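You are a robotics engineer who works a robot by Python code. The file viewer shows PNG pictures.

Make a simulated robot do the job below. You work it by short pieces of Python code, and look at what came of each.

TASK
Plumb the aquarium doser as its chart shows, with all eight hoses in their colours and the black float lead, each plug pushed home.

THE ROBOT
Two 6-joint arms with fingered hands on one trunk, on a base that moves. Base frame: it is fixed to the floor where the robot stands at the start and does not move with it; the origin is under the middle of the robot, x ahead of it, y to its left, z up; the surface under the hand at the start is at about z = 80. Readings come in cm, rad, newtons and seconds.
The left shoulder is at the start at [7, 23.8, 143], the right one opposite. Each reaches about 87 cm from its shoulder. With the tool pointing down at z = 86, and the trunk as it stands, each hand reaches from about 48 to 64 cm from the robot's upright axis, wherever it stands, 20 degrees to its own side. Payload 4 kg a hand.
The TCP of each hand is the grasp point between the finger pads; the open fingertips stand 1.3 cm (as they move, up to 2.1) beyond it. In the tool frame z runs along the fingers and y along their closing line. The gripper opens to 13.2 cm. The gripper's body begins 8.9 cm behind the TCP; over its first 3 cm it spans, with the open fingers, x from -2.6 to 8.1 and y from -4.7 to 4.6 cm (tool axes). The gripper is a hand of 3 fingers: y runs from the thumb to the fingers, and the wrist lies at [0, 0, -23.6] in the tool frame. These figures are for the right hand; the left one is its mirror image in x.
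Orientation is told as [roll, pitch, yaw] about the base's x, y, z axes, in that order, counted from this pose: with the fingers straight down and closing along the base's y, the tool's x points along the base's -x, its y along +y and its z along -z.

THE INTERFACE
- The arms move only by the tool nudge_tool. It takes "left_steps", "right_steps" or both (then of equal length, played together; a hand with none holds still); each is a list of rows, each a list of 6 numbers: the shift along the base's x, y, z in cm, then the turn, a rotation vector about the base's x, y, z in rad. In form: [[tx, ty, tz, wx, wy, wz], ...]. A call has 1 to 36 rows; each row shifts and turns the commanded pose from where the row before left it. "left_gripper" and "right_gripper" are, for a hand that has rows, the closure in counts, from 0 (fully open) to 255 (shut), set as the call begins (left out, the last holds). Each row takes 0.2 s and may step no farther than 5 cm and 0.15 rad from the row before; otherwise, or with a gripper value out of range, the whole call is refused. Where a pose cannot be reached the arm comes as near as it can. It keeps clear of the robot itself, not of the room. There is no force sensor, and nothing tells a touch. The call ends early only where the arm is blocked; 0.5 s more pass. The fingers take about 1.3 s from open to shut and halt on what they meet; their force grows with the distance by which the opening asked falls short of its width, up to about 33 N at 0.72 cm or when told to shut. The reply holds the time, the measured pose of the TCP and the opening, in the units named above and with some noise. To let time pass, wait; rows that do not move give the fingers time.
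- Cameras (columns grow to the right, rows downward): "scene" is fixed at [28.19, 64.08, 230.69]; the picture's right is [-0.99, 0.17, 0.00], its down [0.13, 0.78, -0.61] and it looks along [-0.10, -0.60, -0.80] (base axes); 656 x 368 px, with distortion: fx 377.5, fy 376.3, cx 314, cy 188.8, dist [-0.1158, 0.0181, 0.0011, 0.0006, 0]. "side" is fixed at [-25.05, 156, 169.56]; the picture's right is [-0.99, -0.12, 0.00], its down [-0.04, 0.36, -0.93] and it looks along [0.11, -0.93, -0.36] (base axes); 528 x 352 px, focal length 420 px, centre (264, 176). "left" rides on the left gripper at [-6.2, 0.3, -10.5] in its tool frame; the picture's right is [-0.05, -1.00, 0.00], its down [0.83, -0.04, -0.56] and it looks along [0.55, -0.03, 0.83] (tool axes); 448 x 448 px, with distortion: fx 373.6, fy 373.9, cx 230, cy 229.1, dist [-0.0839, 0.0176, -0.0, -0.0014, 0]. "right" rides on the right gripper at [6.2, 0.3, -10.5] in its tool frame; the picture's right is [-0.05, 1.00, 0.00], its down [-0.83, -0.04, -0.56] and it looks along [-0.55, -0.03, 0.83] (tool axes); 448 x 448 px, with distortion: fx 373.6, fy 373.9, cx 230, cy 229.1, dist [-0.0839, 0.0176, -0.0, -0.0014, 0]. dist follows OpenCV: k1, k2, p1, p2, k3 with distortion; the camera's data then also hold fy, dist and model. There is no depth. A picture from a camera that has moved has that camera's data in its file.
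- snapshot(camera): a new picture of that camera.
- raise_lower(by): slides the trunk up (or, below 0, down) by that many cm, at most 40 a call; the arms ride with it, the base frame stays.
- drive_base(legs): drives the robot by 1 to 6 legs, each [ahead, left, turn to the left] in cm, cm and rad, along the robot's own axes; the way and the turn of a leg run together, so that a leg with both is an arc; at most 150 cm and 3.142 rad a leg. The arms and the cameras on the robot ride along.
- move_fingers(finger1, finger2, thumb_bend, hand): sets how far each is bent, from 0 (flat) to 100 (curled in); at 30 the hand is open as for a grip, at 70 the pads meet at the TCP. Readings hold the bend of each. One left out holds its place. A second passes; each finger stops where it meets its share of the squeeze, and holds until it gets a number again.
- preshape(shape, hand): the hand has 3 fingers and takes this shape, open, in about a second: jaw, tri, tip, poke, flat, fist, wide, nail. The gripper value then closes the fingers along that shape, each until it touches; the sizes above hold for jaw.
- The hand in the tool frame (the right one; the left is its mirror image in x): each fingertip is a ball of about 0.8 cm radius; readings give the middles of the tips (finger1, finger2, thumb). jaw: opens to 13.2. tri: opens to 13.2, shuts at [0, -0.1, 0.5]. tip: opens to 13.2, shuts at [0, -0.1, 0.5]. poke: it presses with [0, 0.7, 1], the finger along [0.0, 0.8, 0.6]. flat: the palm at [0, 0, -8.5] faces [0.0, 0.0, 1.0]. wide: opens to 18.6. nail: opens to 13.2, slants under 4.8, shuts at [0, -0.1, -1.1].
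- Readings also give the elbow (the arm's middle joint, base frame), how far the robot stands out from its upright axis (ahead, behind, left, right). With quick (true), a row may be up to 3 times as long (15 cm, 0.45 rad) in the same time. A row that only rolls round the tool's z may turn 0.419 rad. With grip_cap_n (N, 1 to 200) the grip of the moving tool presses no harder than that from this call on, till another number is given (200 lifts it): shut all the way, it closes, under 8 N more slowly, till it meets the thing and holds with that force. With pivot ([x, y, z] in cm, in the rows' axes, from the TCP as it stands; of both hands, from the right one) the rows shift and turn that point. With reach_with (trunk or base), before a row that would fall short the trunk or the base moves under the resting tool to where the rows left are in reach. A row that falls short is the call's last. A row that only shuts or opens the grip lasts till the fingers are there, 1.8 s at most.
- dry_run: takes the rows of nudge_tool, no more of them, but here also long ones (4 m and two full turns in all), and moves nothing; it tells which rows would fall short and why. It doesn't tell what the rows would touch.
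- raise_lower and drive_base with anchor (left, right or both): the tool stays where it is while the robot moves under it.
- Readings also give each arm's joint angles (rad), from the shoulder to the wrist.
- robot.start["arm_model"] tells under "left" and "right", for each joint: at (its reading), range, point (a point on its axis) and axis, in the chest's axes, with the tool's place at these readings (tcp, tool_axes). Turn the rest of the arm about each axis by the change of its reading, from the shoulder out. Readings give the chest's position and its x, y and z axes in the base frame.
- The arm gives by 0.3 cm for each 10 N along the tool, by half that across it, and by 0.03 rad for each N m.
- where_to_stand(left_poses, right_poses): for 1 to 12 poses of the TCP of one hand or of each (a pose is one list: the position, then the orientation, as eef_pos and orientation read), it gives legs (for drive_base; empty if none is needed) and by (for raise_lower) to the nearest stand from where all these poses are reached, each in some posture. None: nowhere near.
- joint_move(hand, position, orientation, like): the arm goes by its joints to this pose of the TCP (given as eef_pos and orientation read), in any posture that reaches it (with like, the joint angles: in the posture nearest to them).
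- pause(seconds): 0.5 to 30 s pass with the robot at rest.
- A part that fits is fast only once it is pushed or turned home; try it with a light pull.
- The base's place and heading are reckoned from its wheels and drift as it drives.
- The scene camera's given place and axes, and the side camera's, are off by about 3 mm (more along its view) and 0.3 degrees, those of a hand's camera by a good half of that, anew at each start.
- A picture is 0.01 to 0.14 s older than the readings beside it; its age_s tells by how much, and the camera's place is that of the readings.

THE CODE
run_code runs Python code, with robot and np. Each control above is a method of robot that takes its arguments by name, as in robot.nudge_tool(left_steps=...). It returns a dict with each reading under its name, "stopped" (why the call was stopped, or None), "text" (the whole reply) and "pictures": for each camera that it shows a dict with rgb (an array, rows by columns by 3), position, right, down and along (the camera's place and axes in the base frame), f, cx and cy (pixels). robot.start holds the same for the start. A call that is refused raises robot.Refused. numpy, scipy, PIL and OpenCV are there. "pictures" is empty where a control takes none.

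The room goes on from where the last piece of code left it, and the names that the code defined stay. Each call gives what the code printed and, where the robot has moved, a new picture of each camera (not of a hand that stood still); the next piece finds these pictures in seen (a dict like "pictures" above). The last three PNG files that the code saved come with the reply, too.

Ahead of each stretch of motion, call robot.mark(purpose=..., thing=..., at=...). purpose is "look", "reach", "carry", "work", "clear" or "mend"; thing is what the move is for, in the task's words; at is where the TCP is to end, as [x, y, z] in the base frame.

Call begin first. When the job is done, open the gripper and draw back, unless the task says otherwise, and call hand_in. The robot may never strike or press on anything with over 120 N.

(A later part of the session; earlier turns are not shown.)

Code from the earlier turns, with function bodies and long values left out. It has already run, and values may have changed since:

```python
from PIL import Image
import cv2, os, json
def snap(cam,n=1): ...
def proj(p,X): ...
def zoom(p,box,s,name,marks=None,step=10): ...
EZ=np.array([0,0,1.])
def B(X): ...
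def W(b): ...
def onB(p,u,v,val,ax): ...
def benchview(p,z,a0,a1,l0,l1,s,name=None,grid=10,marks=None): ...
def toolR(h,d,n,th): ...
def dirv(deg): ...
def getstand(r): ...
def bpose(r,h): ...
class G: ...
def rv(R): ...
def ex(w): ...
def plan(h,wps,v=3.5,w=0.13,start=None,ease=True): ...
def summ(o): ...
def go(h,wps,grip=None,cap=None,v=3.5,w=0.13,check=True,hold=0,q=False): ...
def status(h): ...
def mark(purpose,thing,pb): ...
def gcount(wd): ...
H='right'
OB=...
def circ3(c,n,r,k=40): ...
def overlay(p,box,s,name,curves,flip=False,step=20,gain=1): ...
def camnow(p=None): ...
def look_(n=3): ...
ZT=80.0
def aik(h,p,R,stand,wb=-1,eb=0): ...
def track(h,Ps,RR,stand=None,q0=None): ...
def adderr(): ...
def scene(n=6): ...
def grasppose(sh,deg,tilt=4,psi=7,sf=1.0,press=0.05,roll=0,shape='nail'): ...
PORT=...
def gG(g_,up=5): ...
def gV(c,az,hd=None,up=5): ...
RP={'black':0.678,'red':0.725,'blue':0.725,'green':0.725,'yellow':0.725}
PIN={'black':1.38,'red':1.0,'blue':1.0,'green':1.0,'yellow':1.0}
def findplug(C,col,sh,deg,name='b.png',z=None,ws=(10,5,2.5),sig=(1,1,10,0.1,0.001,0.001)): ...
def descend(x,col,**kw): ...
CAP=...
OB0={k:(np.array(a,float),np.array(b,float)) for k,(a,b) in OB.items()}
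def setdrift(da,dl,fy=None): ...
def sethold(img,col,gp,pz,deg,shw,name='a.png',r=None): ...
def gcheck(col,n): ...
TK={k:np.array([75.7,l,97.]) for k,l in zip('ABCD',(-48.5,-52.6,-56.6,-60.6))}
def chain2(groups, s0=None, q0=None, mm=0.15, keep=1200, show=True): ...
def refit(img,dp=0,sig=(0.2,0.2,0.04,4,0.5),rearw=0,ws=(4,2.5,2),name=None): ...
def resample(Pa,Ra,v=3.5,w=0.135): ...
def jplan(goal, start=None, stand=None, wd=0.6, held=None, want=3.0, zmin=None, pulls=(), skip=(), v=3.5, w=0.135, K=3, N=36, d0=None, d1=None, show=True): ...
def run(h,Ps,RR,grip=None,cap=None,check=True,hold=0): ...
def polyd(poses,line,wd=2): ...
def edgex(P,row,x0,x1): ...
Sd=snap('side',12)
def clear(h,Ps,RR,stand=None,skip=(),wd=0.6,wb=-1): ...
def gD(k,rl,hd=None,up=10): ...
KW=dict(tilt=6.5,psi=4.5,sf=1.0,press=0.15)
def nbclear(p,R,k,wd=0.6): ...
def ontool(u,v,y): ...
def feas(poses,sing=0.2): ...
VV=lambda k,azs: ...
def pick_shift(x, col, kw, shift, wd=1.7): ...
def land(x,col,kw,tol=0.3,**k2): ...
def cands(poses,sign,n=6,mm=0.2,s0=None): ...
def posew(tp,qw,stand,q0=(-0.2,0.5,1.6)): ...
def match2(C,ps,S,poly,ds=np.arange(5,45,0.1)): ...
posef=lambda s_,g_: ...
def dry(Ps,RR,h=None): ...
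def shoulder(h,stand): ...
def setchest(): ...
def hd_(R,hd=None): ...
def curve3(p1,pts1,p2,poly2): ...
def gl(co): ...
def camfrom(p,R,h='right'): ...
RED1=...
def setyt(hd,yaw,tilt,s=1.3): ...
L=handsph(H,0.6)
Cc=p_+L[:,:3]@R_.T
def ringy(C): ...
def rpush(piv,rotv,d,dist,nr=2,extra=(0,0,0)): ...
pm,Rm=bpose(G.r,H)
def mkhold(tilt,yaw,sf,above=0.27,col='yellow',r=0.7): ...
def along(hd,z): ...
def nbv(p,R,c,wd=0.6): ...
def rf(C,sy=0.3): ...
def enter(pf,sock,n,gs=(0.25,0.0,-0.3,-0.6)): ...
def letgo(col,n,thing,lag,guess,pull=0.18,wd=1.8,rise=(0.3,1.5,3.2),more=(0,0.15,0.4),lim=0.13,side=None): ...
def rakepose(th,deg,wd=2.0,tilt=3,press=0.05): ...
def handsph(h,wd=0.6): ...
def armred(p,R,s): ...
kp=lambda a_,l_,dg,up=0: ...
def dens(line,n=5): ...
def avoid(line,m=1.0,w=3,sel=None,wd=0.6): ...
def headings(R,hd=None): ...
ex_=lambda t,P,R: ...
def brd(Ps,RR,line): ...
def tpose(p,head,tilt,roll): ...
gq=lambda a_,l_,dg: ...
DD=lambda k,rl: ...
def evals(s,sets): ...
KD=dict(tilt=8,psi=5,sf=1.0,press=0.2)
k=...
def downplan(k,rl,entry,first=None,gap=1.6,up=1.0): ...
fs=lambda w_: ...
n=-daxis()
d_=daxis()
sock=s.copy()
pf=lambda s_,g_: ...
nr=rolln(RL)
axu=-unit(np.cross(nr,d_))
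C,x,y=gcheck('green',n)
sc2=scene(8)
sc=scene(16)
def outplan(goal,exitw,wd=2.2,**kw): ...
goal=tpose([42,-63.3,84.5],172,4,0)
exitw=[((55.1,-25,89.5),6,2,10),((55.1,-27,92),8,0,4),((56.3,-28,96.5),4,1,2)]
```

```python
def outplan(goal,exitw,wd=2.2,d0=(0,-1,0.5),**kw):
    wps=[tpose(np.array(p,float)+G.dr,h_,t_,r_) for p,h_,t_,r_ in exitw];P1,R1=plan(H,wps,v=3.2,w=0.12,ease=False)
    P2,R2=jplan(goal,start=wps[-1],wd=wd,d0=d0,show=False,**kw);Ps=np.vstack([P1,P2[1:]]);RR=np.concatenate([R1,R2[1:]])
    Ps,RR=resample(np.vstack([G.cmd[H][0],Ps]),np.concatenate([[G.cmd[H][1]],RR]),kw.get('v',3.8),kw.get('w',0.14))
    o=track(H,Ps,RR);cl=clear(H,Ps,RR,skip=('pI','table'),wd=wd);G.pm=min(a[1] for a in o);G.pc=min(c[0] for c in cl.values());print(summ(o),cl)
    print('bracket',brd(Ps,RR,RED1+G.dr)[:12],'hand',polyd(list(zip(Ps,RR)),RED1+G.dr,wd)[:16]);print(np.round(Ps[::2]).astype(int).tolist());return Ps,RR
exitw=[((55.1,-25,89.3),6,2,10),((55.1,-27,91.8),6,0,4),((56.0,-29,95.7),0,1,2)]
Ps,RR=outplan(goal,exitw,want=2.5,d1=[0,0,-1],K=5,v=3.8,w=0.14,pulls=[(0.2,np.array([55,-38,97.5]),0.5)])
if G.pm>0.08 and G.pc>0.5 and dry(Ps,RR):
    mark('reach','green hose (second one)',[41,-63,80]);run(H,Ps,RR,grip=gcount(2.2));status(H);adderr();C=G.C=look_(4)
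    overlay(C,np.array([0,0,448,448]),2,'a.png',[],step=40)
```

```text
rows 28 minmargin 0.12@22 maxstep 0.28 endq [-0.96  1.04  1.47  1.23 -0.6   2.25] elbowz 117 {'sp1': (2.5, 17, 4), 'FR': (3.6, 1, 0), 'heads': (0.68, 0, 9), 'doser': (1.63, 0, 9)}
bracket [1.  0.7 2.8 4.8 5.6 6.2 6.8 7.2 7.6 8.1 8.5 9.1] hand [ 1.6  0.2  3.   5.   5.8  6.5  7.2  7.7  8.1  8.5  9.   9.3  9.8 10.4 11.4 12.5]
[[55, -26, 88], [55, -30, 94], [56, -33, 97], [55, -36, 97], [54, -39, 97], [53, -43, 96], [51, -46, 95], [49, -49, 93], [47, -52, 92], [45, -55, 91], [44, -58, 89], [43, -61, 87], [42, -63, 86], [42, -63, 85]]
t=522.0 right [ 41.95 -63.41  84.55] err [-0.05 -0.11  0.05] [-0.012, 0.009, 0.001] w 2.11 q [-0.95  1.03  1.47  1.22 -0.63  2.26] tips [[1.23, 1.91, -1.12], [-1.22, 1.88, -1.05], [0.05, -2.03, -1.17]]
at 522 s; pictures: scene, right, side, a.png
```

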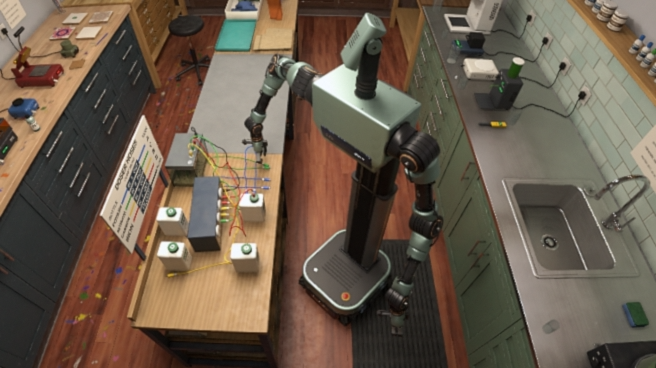

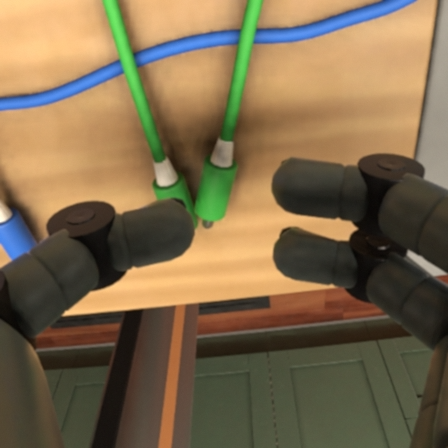

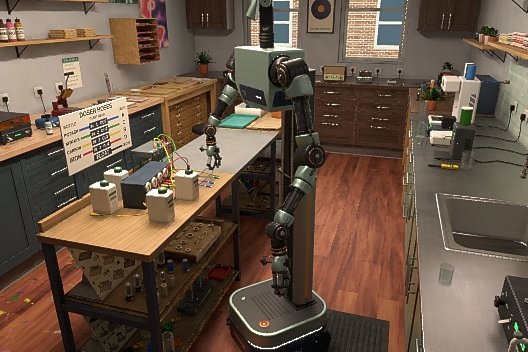

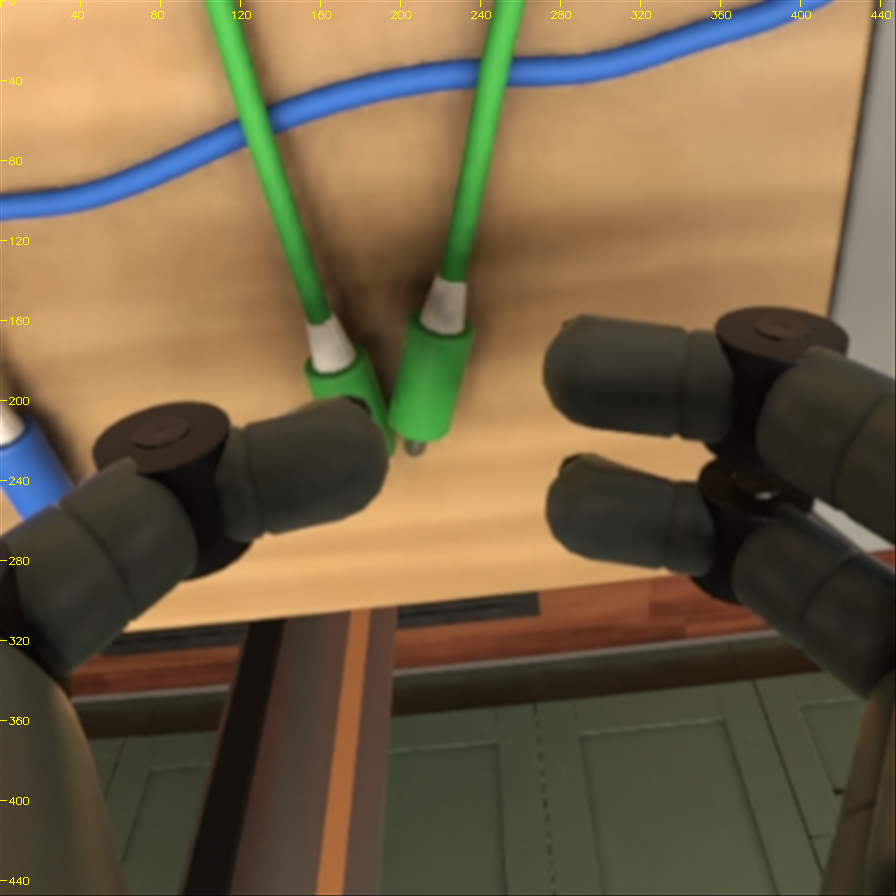

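```python
x=findplug(C,'green',onB(C,209,211,80.69,2),160,name=None,ws=(8,4,2.5));d=dirv(x[2])
cR=[onB(C,*px,80.72,2) for px in[(226,138),(232,110),(246,38)]];cL=[onB(C,*px,80.72,2) for px in[(160,160),(150,130),(130,66)]];print(np.round(cR,2),np.round(cL,2))
bl=[onB(C,*px,80.27,2) for px in[(130,64),(190,43),(290,35),(380,12)]];print(np.round(bl,1))
th=np.array([x[0],x[1],0])-d*4.4;lt=np.cross(EZ,dirv(172));th=th-lt*1.35;print(th)
wd=5.2
def rakepose(th,deg,wd=2.0,tilt=3,press=0.05):
    R=toolR(H,dirv(deg),EZ,np.radians(tilt));tz=-1.15 if wd<4 else -0.95;t=R@[0,-(wd/2+0.9),tz];r=R@[1.2,wd/2+0.85,tz+0.05]
    p=np.array([th[0],th[1],0.])-t;p[2]=ZT+0.87-press-min(r[2],t[2]);return p-G.off,R
a0=rakepose(th,172,wd,0,-0.2)
go(H,[(a0[0]+EZ*2.0,a0[1])],grip=gcount(wd),v=1.5);adderr()
C=look_(3);T=G.cmd[H][0]+G.off+np.array(G.r['right_fingertips'])@G.cmd[H][1].T;print(T)
overlay(C,np.array([0,0,448,448]),2,'a.png',[proj(C,circ3(W([t[0],t[1],80.7]),W(EZ),0.8)) for t in T],step=40)
```

```text
plug [ 39.34 -61.77 156.18   0.7    2.64  80.69] rms 0.22 38
[[ 42.71 -63.23  80.72]
 [ 43.8  -63.68  80.72]
 [ 46.23 -64.63  80.72]] [[ 42.28 -60.35  80.72]
 [ 43.63 -60.35  80.72]
 [ 46.11 -60.39  80.72]]
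[[ 46.1 -60.3  80.3]
 [ 46.4 -62.6  80.3]
 [ 46.  -66.2  80.3]
 [ 46.2 -69.4  80.3]]
[ 43.55 -62.21   0.  ]
t=523.3 right [ 43.12 -65.5   82.18] err [0.03 0.11 0.16] [-0.008, 0.004, 0.0] w 5.13 q [-0.86  0.93  1.33  1.18 -0.59  2.14] tips [[1.16, 3.43, -0.79], [-1.12, 3.35, -0.77], [0.02, -3.51, -1.01]]
[[ 43.74 -69.21  82.99]
 [ 41.5  -68.82  82.97]
 [ 43.58 -62.18  83.21]]
at 523 s; pictures: scene, right, side, a.png
```

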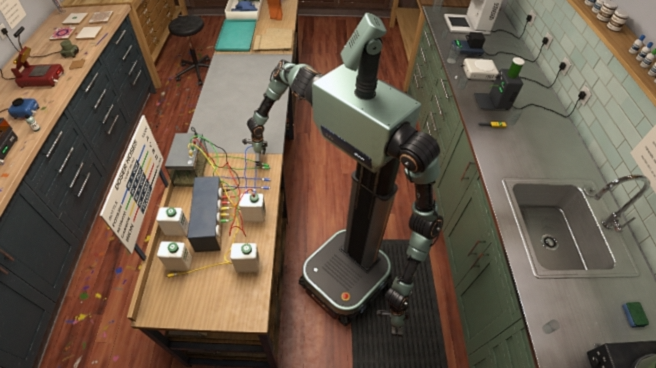

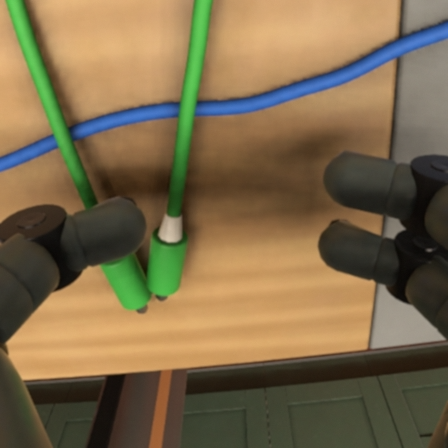

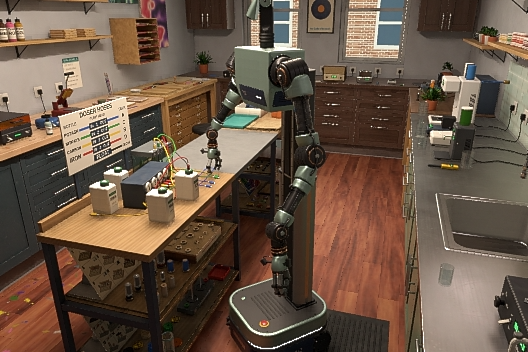

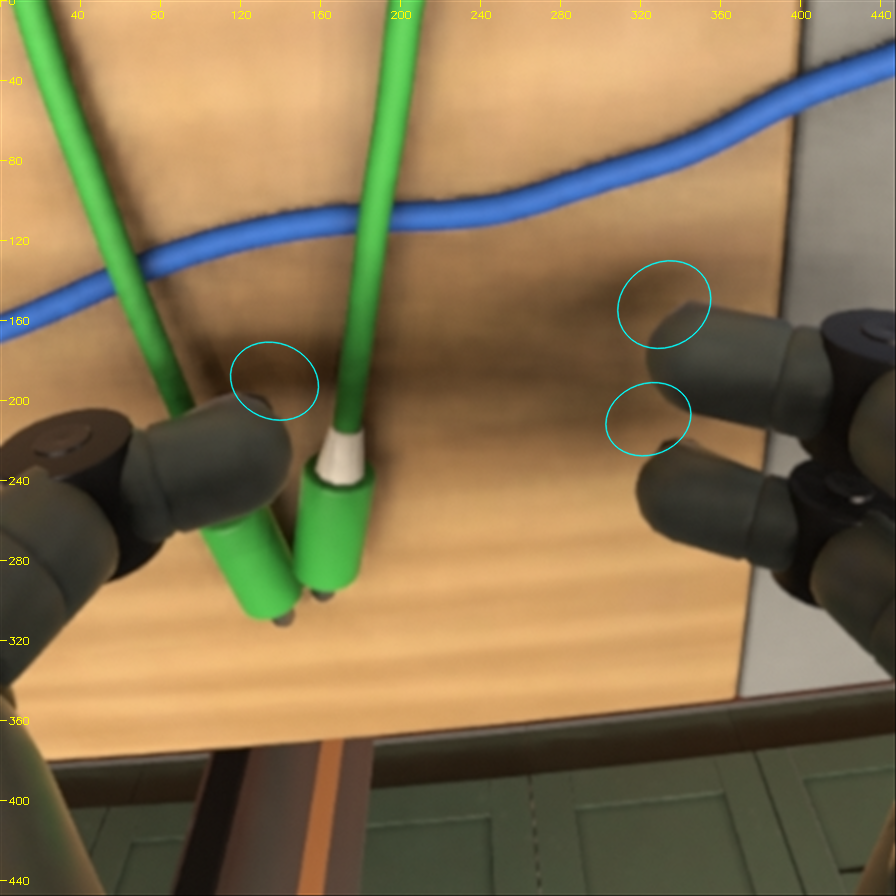

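```python
import inspect, time
S=scene(6);benchview(S,80.5,30,100,-85,30,8,'a.png')
C=look_(3);Image.fromarray(cv2.resize(C['rgb'],(896,896),interpolation=cv2.INTER_CUBIC)).save('b.png')
Image.fromarray(cv2.resize(S['rgb'],(1312,736),interpolation=cv2.INTER_CUBIC)).save('c.png')
status(H);print(G.off,a0,th)
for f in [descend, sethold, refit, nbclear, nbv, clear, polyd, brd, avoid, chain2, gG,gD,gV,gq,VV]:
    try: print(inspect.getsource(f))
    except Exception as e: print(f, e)
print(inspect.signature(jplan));print(KD,KW,OB,PORT,CAP,TK,PIN,RP)
```

```text
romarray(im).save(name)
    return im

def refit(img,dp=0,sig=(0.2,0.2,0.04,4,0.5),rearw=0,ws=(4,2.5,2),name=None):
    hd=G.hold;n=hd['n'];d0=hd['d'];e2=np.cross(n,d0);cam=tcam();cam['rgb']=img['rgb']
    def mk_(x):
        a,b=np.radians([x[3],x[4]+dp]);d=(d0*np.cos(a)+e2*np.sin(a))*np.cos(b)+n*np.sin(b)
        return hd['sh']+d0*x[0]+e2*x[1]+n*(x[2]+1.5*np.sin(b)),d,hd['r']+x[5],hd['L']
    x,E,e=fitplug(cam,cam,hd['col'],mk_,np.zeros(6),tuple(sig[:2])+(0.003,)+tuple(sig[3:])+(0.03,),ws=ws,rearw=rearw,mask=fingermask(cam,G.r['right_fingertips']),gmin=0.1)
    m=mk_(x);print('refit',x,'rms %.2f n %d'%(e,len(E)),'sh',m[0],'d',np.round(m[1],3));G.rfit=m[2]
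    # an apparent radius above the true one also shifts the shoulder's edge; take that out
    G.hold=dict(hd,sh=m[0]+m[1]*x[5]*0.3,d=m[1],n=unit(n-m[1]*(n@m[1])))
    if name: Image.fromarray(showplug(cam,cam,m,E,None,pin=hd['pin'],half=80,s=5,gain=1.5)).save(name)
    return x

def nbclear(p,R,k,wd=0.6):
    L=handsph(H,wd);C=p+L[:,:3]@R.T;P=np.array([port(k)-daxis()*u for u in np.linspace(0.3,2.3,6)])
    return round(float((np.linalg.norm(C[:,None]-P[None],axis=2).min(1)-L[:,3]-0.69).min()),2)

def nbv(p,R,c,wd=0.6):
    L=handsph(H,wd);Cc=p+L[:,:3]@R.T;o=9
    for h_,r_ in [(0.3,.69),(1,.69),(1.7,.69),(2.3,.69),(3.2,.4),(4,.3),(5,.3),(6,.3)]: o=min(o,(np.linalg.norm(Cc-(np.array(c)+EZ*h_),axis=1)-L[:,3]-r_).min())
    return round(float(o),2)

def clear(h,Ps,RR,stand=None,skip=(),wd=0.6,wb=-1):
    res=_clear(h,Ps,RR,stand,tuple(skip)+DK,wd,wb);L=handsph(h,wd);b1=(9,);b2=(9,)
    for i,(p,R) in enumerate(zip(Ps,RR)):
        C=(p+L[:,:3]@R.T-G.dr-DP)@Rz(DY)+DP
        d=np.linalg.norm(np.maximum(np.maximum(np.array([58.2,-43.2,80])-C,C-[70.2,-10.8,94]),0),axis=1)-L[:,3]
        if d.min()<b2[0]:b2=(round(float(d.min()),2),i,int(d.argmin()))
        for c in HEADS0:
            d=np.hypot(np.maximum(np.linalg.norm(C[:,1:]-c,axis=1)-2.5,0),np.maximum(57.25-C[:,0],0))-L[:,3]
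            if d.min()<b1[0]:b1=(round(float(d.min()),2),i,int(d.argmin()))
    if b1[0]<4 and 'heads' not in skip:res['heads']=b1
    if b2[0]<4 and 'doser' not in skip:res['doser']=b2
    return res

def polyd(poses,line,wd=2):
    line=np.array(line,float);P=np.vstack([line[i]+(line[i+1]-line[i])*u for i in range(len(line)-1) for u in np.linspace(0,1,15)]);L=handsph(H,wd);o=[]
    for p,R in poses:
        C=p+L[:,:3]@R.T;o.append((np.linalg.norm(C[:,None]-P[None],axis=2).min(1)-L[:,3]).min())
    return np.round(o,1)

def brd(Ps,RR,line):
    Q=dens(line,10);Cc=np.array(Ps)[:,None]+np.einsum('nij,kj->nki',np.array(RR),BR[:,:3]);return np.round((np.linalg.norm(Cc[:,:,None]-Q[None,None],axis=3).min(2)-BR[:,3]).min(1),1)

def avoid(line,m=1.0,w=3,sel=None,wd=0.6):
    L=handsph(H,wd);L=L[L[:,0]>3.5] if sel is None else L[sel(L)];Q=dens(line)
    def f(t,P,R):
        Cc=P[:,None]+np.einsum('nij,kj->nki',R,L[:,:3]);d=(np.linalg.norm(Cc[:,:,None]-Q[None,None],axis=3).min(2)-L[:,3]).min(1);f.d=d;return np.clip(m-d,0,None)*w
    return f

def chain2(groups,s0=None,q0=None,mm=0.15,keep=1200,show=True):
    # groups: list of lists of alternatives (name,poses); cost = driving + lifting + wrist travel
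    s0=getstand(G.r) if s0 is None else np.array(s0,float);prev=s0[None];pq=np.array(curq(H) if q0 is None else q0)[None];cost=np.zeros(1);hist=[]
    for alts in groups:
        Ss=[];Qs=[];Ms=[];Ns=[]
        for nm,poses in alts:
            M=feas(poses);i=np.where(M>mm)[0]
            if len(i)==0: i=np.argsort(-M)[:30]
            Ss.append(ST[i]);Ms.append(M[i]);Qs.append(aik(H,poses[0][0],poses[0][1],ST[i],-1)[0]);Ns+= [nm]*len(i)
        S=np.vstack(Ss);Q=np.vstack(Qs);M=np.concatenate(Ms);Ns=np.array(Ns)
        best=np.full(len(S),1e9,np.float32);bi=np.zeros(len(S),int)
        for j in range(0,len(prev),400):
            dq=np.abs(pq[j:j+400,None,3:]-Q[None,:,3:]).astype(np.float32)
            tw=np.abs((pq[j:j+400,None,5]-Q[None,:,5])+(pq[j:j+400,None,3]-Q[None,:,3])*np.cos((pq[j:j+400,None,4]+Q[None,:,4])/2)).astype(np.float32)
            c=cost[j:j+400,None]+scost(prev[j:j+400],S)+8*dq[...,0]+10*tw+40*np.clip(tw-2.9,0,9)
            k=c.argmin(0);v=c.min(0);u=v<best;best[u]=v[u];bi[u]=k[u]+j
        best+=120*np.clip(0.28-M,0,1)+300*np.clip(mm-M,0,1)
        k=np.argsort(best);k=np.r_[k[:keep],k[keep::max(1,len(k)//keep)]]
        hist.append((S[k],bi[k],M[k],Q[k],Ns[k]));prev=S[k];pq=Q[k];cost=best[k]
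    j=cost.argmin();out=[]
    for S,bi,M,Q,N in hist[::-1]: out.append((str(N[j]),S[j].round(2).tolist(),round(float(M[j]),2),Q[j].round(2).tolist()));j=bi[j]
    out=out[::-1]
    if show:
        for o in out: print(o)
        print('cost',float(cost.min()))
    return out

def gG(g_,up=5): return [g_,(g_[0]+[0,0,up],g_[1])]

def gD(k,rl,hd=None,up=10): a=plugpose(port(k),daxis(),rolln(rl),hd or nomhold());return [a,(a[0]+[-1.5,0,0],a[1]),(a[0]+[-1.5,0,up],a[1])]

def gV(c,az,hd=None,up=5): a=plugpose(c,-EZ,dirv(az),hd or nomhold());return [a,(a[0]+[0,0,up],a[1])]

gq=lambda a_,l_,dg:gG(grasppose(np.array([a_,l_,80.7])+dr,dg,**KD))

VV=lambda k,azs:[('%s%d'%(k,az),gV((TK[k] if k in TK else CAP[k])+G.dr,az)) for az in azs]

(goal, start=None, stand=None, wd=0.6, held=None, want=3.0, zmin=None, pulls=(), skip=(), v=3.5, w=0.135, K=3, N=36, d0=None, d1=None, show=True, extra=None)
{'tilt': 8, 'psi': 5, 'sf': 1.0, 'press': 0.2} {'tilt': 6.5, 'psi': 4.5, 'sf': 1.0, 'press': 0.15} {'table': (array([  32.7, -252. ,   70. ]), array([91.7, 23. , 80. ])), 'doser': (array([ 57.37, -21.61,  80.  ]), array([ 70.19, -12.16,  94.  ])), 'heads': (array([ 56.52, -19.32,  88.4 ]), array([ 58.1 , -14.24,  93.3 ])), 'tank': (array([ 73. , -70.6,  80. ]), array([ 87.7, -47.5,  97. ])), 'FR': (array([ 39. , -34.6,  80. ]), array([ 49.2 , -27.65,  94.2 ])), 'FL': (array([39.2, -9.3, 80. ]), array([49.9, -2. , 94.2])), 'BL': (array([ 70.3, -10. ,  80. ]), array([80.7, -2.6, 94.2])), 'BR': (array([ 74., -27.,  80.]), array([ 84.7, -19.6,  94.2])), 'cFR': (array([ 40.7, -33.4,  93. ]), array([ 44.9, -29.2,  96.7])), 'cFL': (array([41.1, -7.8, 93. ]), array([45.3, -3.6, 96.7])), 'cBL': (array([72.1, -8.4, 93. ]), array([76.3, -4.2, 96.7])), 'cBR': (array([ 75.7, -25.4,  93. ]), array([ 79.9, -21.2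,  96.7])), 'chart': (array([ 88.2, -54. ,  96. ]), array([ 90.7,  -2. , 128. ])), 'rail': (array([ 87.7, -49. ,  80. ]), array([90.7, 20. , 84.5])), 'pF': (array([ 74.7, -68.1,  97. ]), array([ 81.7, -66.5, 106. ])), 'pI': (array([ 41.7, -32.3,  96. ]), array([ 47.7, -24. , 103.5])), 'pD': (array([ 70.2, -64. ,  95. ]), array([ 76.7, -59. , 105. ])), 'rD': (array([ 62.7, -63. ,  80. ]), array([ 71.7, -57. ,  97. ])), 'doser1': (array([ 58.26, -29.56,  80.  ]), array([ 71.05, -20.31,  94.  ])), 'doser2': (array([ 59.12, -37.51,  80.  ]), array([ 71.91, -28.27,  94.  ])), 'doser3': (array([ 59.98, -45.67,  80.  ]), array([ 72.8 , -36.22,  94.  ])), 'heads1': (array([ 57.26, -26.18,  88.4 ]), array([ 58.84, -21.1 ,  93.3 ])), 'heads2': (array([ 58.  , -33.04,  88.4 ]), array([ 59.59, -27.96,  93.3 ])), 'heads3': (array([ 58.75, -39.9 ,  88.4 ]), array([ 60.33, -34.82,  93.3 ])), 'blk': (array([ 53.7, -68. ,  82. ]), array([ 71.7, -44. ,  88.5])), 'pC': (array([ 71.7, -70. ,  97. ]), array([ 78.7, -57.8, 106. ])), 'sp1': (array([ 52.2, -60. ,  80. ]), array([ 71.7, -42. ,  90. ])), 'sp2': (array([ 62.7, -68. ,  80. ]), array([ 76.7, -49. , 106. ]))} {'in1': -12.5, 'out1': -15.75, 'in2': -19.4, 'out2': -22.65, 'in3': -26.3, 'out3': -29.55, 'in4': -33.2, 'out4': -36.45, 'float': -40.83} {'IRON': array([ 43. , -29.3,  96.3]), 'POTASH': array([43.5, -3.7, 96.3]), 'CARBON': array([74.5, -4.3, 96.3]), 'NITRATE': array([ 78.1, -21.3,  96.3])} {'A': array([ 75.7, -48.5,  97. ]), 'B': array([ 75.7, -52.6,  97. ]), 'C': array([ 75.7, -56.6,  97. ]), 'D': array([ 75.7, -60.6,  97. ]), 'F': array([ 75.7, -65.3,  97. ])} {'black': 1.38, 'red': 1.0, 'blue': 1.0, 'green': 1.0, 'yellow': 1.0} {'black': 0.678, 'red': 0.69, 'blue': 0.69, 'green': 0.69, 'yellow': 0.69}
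at 523 s; pictures: a.png, b.png, c.png
```

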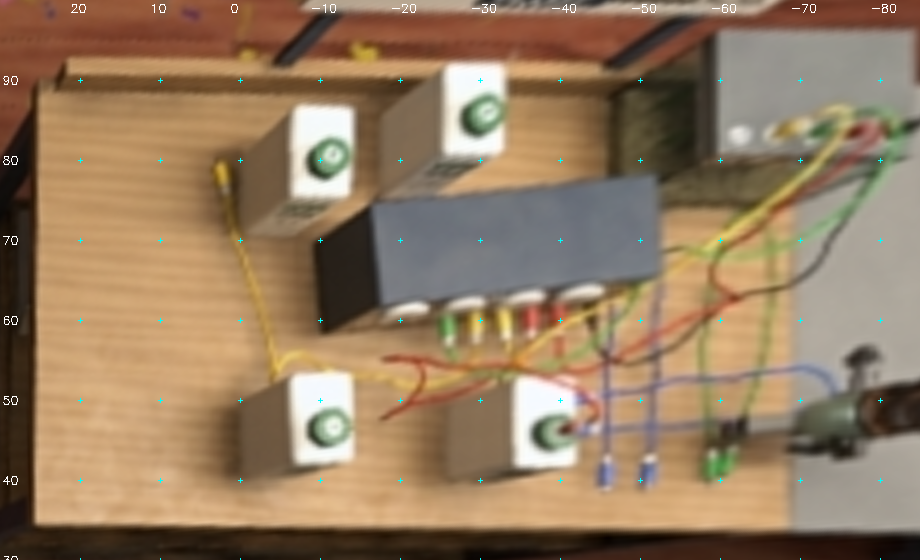

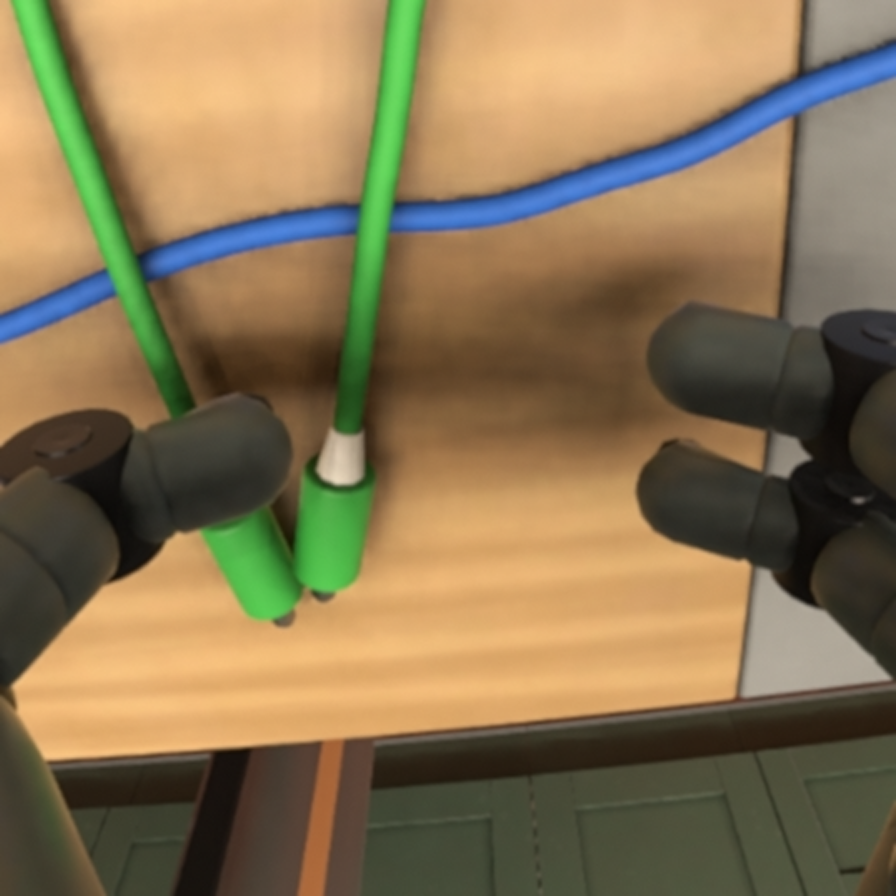

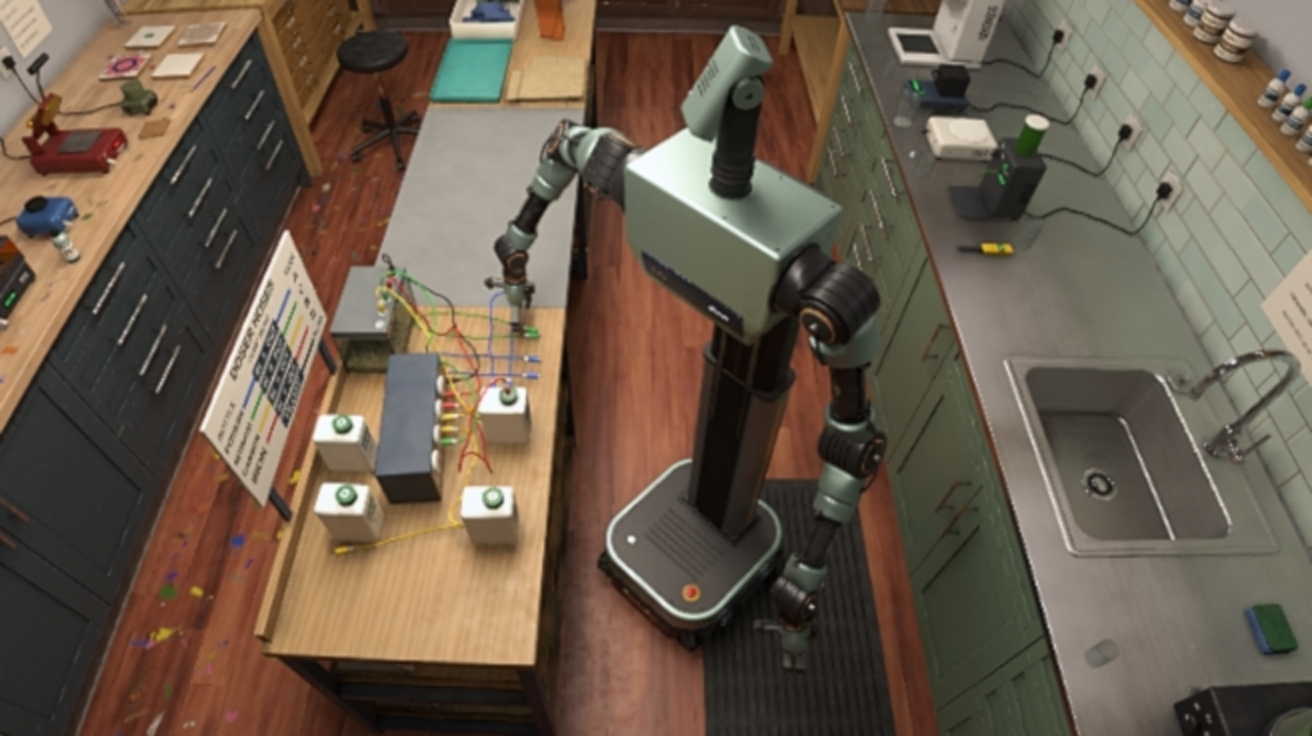

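```python
status(H);print(G.off,a0,th,ZT)
p,R=G.cmd[H];T=np.array(G.r['right_fingertips']);print(p+G.off+T@R.T)
```

```text
t=523.3 right [ 43.12 -65.5   82.18] err [0.03 0.11 0.16] [-0.008, 0.004, 0.0] w 5.13 q [-0.86  0.93  1.33  1.18 -0.59  2.14] tips [[1.16, 3.43, -0.79], [-1.12, 3.35, -0.77], [0.02, -3.51, -1.01]]
[-0.02 -0.05  0.17] (array([ 43.09, -65.61,  80.02]), array([[ 0.99, -0.14, -0.  ],
       [-0.14, -0.99,  0.  ],
       [-0.  ,  0.  , -1.  ]])) [ 43.55 -62.21   0.  ] 80.0
[[ 43.74 -69.21  82.99]
 [ 41.5  -68.82  82.97]
 [ 43.58 -62.18  83.21]]
at 523 s; pictures: none, as the robot has not moved
```

```python
p,R=G.cmd[H]
a1=a0[0]+[0,0,-0.08];Rr=ex(dirv(172)*np.radians(1.5))@R
print((Rr@T.T).T[:,2],(R@T.T).T[:,2])
if (Rr@T[2])[2]>(R@T[2])[2]: Rr=ex(dirv(172)*np.radians(-1.5))@R
mark('work','green hose: part its two plugs',a1+[-0.9,-4.3,0])
Ps=np.array([a1+[0,0,1.0],a1+[0,0,0.1],a1+[-0.05,-0.5,0],a1+[-0.25,-1.5,0],a1+[-0.5,-2.6,0],a1+[-0.75,-3.6,0],a1+[-0.9,-4.3,0]]);RR=np.array([Rr]*len(Ps))
if dry(Ps,RR):
    run(H,Ps,RR);status(H);C=look_(3);Image.fromarray(cv2.resize(C['rgb'],(896,896),interpolation=cv2.INTER_CUBIC)).save('b.png')
```

```text
[0.88 0.86 0.92] [0.79 0.77 1.01]
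t=525.1 right [ 42.33 -69.96  80.23] err [ 0.14 -0.06  0.29] [-0.006, 0.005, -0.001] w 5.13 q [-0.79  0.86  1.14  1.29 -0.58  1.9 ] tips [[1.16, 3.43, -0.79], [-1.12, 3.35, -0.77], [0.02, -3.51, -1.01]]
at 525 s; pictures: scene, right, side, b.png
```

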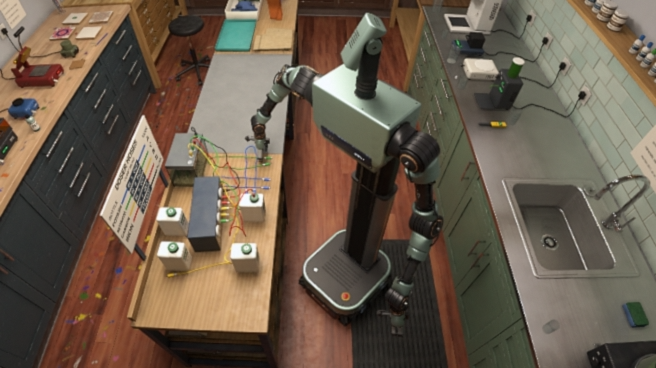

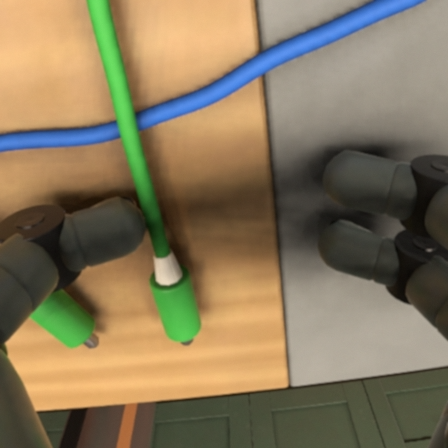

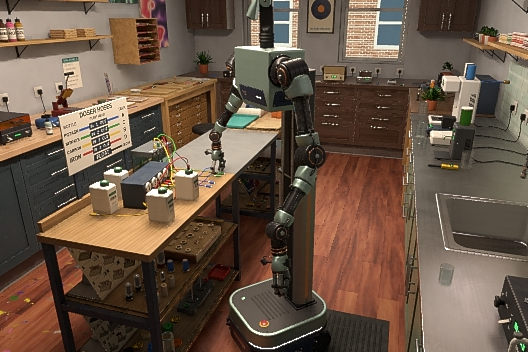

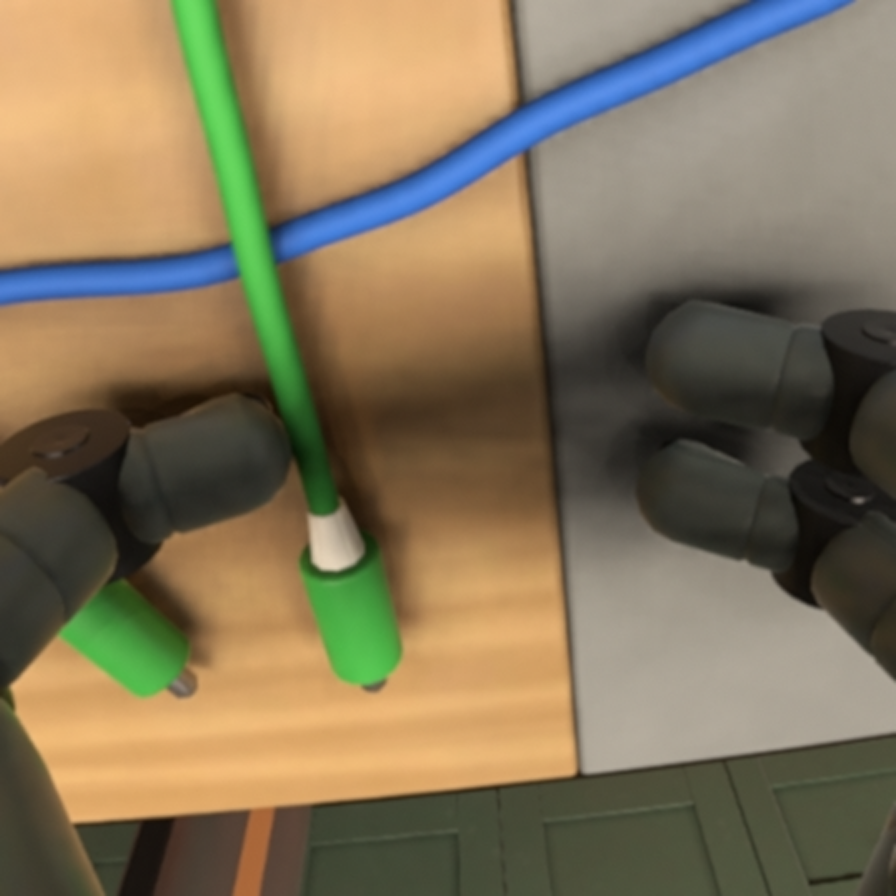

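```python
g=onB(C,184,334,80.69,2);g2=onB(C,170,278,80.69,2);d=g-g2;print(g,g2,np.degrees(np.arctan2(d[1],d[0])))
x=findplug(C,'green',g,np.degrees(np.arctan2(d[1],d[0]))%360,name='b.png')
gl=onB(C,84,335,80.69,2);gl2=onB(C,45,305,80.69,2);print('left plug',gl,gl2)
gp=grasppose([x[0],x[1],x[5]],x[2],**dict(KD,tilt=7.5));print(gp[0],aik(H,gp[0],gp[1],getstand(G.r),-1)[:2])
```

```text
[ 37.26 -67.02  80.69] [ 40.19 -67.3   80.69] 174.61791417633714
plug [ 37.64 -67.08 175.96   0.7    2.64  80.69] rms 0.31 38
left plug [ 38.   -63.11  80.69] [ 39.85 -62.35  80.69]
[ 39.65 -67.14  79.65] (array([-0.76,  0.83,  1.17,  1.28, -0.71,  1.75]), np.float64(0.39050890981452513))
at 525 s; pictures: b.png
```

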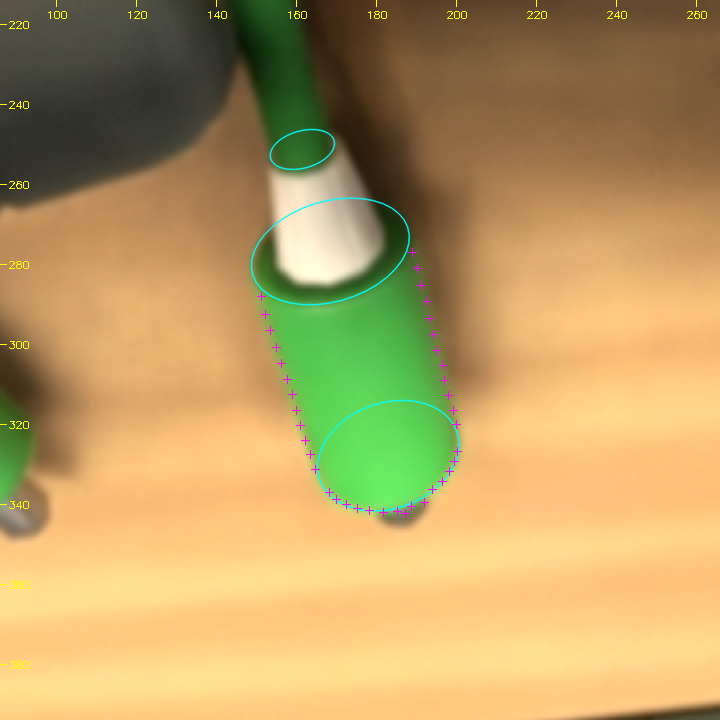

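```python
KG=dict(KD,tilt=7.5);gp=grasppose([x[0],x[1],x[5]],x[2],**KG);p,R=G.cmd[H]
mark('reach','green hose plug',gp[0])
go(H,[(p+[-0.3,1.2,0.7],R),(gp[0]+[0.5,0,1.7],gp[1])],v=1.6,w=0.08)
go(H,[(gp[0]+[0,0,1.2],gp[1])],grip=gcount(2.2),hold=1);adderr()
C=look_();x=findplug(C,'green',x,x[2],name='b.png');print(G.off)
```

```text
t=526.6 right [ 40.35 -67.41  81.54] err [ 0.2  -0.27  0.19] [-0.005, 0.0, -0.003] w 5.13 q [-0.83  0.9   1.24  1.31 -0.71  1.81] tips [[1.16, 3.43, -0.79], [-1.12, 3.35, -0.77], [0.02, -3.51, -1.01]]
t=527.4 right [ 39.81 -67.38  81.01] err [ 0.16 -0.24  0.16] [-0.005, 0.0, -0.003] w 2.79 q [-0.81  0.88  1.23  1.29 -0.71  1.81] tips [[1.19, 2.13, -1.08], [-1.23, 2.1, -1.03], [0.05, -2.07, -1.21]]
plug [ 37.78 -67.06 174.42   0.69   2.64  80.69] rms 0.43 38
[ 0.02 -0.07  0.17]
at 527 s; pictures: scene, right, side, b.png
```

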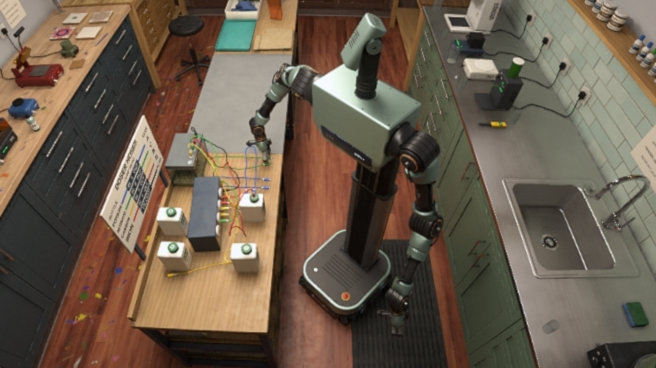

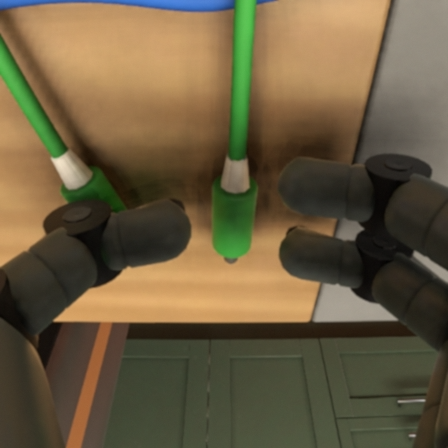

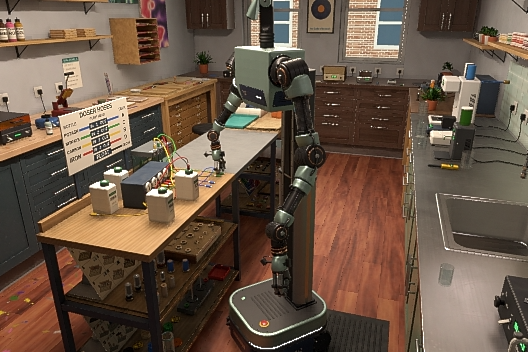

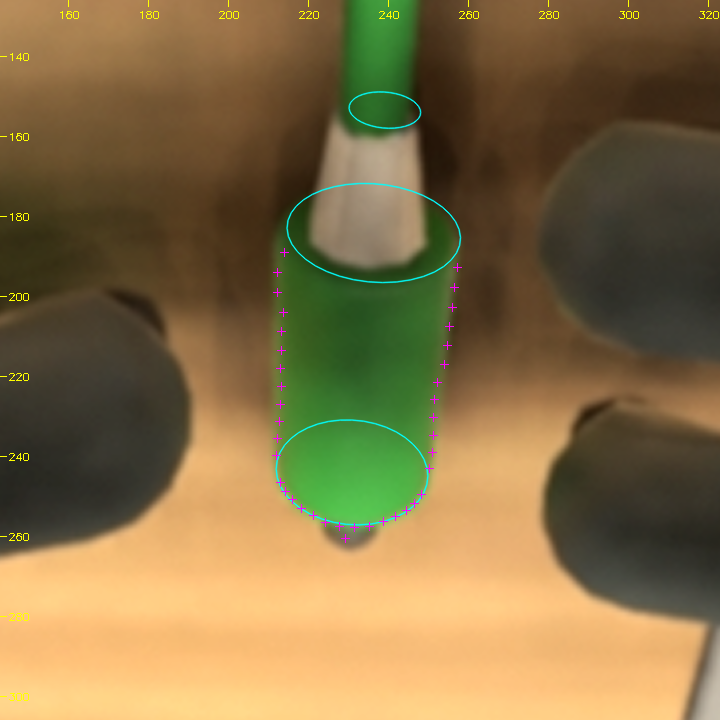

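```python
C=look_();print(C['r']['t'] if 'r' in C else None);status(H);x=findplug(C,'green',x,x[2],name='b.png');print(G.off,G.errs[-3:],G.cmd[H][0])
```

```text
None
t=527.4 right [ 39.81 -67.38  81.01] err [ 0.16 -0.24  0.16] [-0.005, 0.0, -0.003] w 2.79 q [-0.81  0.88  1.23  1.29 -0.71  1.81] tips [[1.19, 2.13, -1.08], [-1.23, 2.1, -1.03], [0.05, -2.07, -1.21]]
plug [ 37.78 -67.06 174.38   0.69   2.64  80.69] rms 0.42 38
[ 0.02 -0.07  0.17] [array([-0.05, -0.11,  0.05]), array([0.03, 0.11, 0.16]), array([ 0.16, -0.24,  0.16])] [ 39.65 -67.14  80.85]
at 527 s; pictures: b.png
```

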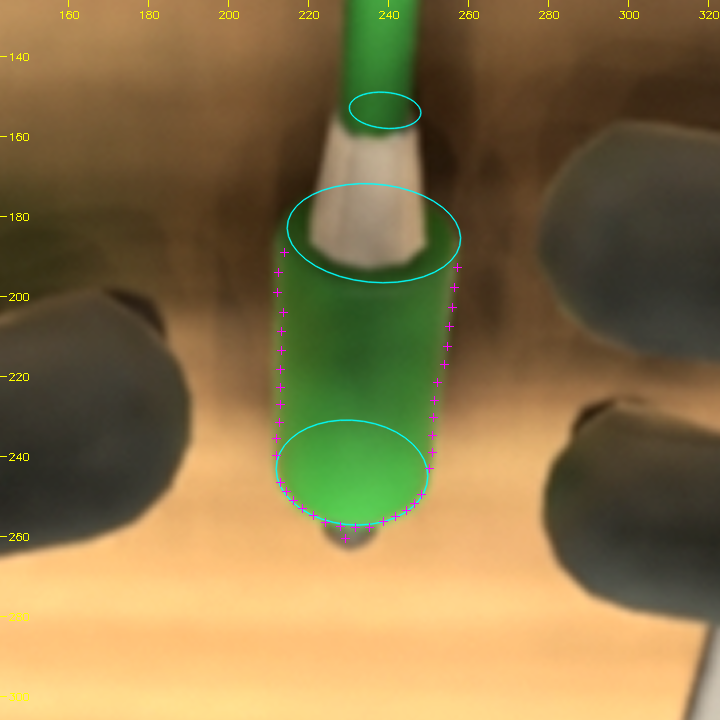

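```python
x[2]=175.6
print(land(x,'green',KG))
```

```text
t=528.7 right [ 39.78 -67.28  80.29] err [ 0.03 -0.18  0.64] [0.008, 0.001, 0.004] w 2.07 q [-0.77  0.85  1.18  1.31 -0.72  1.74] tips [[1.21, 1.93, -1.03], [-1.26, 1.95, -1.13], [-0.01, -1.9, -1.24]]
plug [ 37.79 -67.01 173.7    0.66   2.64  80.69] rms 0.54 24
z 80.29 target 79.82132082733014
False
at 529 s; pictures: scene, right, side, a.png
```

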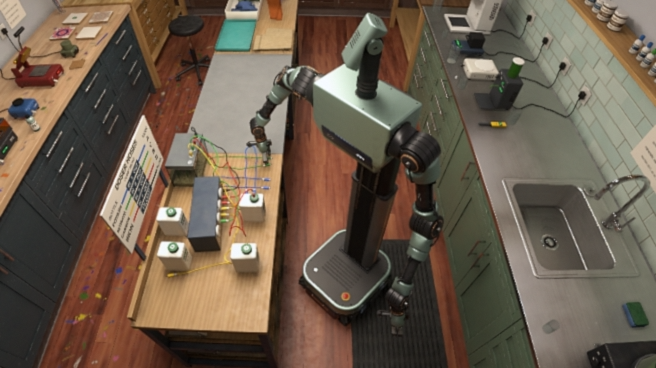

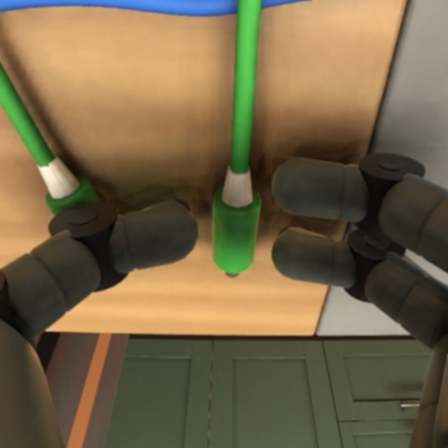

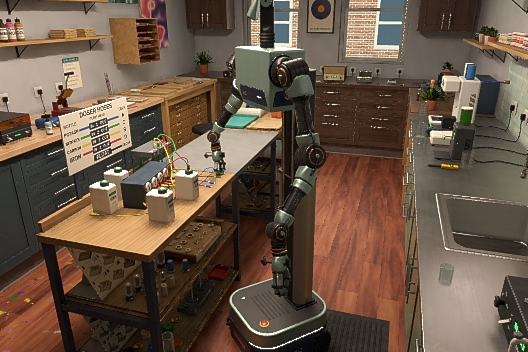

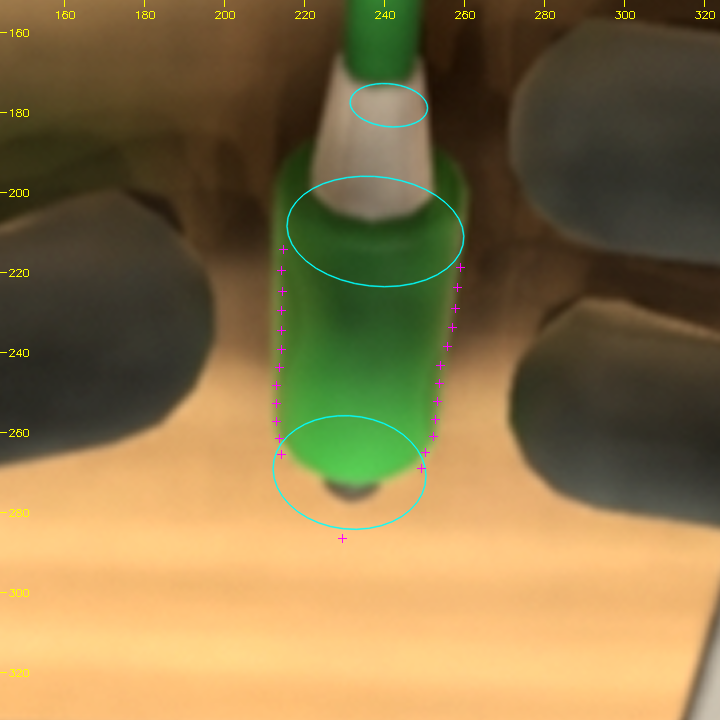

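```python
rs=[robot.snapshot(camera='right') for i in range(8)]
print(np.array([bpose(r,H)[0] for r in rs]).mean(0),np.array([bpose(r,H)[0] for r in rs]).std(0),np.mean([rv(bpose(r,H)[1]@G.cmd[H][1].T) for r in rs],0).round(4)*1000)
pm=np.array([bpose(r,H)[0] for r in rs]).mean(0);Rm=bpose(rs[-1],H)[1]
L=handsph(H,2.07);Cc=pm+L[:,:3]@Rm.T
k=np.argsort(Cc[:,2]-L[:,3])[:12];print(np.c_[L[k],Cc[k],Cc[k,2]-L[k,3]])
Cm=camfrom(pm,Rm);Cm['rgb']=look_(6)['rgb']
print('left plug rear',onB(Cm,70,200,80.69,2),'cone',onB(Cm,45,163,80.69,2),'right sh',onB(Cm,233,259,80.69,2))
zoom(np.clip(Cm['rgb']*1.5,0,255).astype(np.uint8),(0,120,400,320),3,'a.png',step=20)
Sd=snap('side',8);zoom(Sd,(190,140,250,190),14,'b.png')
```

```text
Traceback (most recent call last):
  File "code388", line 2, in <module>
    print(np.array([bpose(r,H)[0] for r in rs]).mean(0),np.array([bpose(r,H)[0] for r in rs]).std(0),np.mean([rv(bpose(r,H)[1]@G.cmd[H][1].T) for r in rs],0).round(4)*1000)
                    ~~~~~^^^^^
  File "code13", line 38, in bpose
    p,R=pose(r,h);return B(p),RB.T@R
        ~~~~^^^^^
  File "code8", line 6, in pose
    def pose(r,h): return np.array(r[h+'_eef_pos'],float),ori2R(r[h+'_orientation'])
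                                   ~^^^^^^^^^^^^^^
KeyError: 'right_eef_pos'
at 530 s; pictures: none, as the robot has not moved
```

```python
print([k for k in rs[0].keys()])
print(np.array([B(r['pictures']['right']['position']) for r in rs]).round(2), camnow()['position'],B(camnow()['position']))
pm,Rm=bpose(G.r,H)
L=handsph(H,2.07);Cc=pm+L[:,:3]@Rm.T
k=np.argsort(Cc[:,2]-L[:,3])[:12];print(np.c_[L[k],Cc[k],Cc[k,2]-L[k,3]])
Cm=camfrom(pm,Rm);Cm['rgb']=look_(6)['rgb']
print('left plug rear',onB(Cm,70,200,80.69,2),'cone',onB(Cm,45,163,80.69,2),'right sh',onB(Cm,233,259,80.69,2))
zoom(np.clip(Cm['rgb']*1.5,0,255).astype(np.uint8),(0,120,400,320),3,'a.png',step=20)
Sd=snap('side',8);zoom(Sd,(190,140,250,190),14,'b.png')
```

```text
['stopped', 'text', 'taken', 'pictures']
[[ 47.19 -67.48  90.04]
 [ 47.19 -67.48  90.04]
 [ 47.19 -67.48  90.04]
 [ 47.19 -67.48  90.04]
 [ 47.19 -67.48  90.04]
 [ 47.19 -67.48  90.04]
 [ 47.19 -67.48  90.04]
 [ 47.19 -67.48  90.04]] [ 34.63 -74.6   89.42] [ 47.29 -67.29  89.42]
[[  1.2    1.78  -1.08   0.8   41.14 -69.05  81.19  80.39]
 [  0.    -1.98  -1.2    0.8   39.91 -65.3   81.5   80.7 ]
 [ -1.2    1.78  -1.08   0.8   38.76 -69.09  81.5   80.7 ]
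 [  1.2    2.88  -1.5    0.8   41.21 -70.15  81.6   80.8 ]
 [  0.    -3.13  -1.5    0.8   39.93 -64.15  81.8   81.  ]
 [  1.2    3.99  -1.9    0.95  41.28 -71.26  81.98  81.03]
 [ -1.2    2.88  -1.5    0.8   38.83 -70.19  81.91  81.11]
 [  0.    -4.29  -1.8    0.95  39.96 -63.01  82.11  81.16]
 [ -1.2    3.99  -1.9    0.95  38.9  -71.29  82.3   81.35]
 [  1.2    4.79  -3.1    0.9   41.45 -72.06  83.17  82.27]
 [  0.    -5.19  -3.1    0.9   40.12 -62.11  83.4   82.5 ]
 [ -1.2    4.79  -3.1    0.9   39.07 -72.1   83.48  82.58]]
left plug rear [ 40.6  -62.2   80.69] cone [ 41.95 -61.88  80.69] right sh [ 37.82 -67.19  80.69]
at 530 s; pictures: a.png, b.png
```

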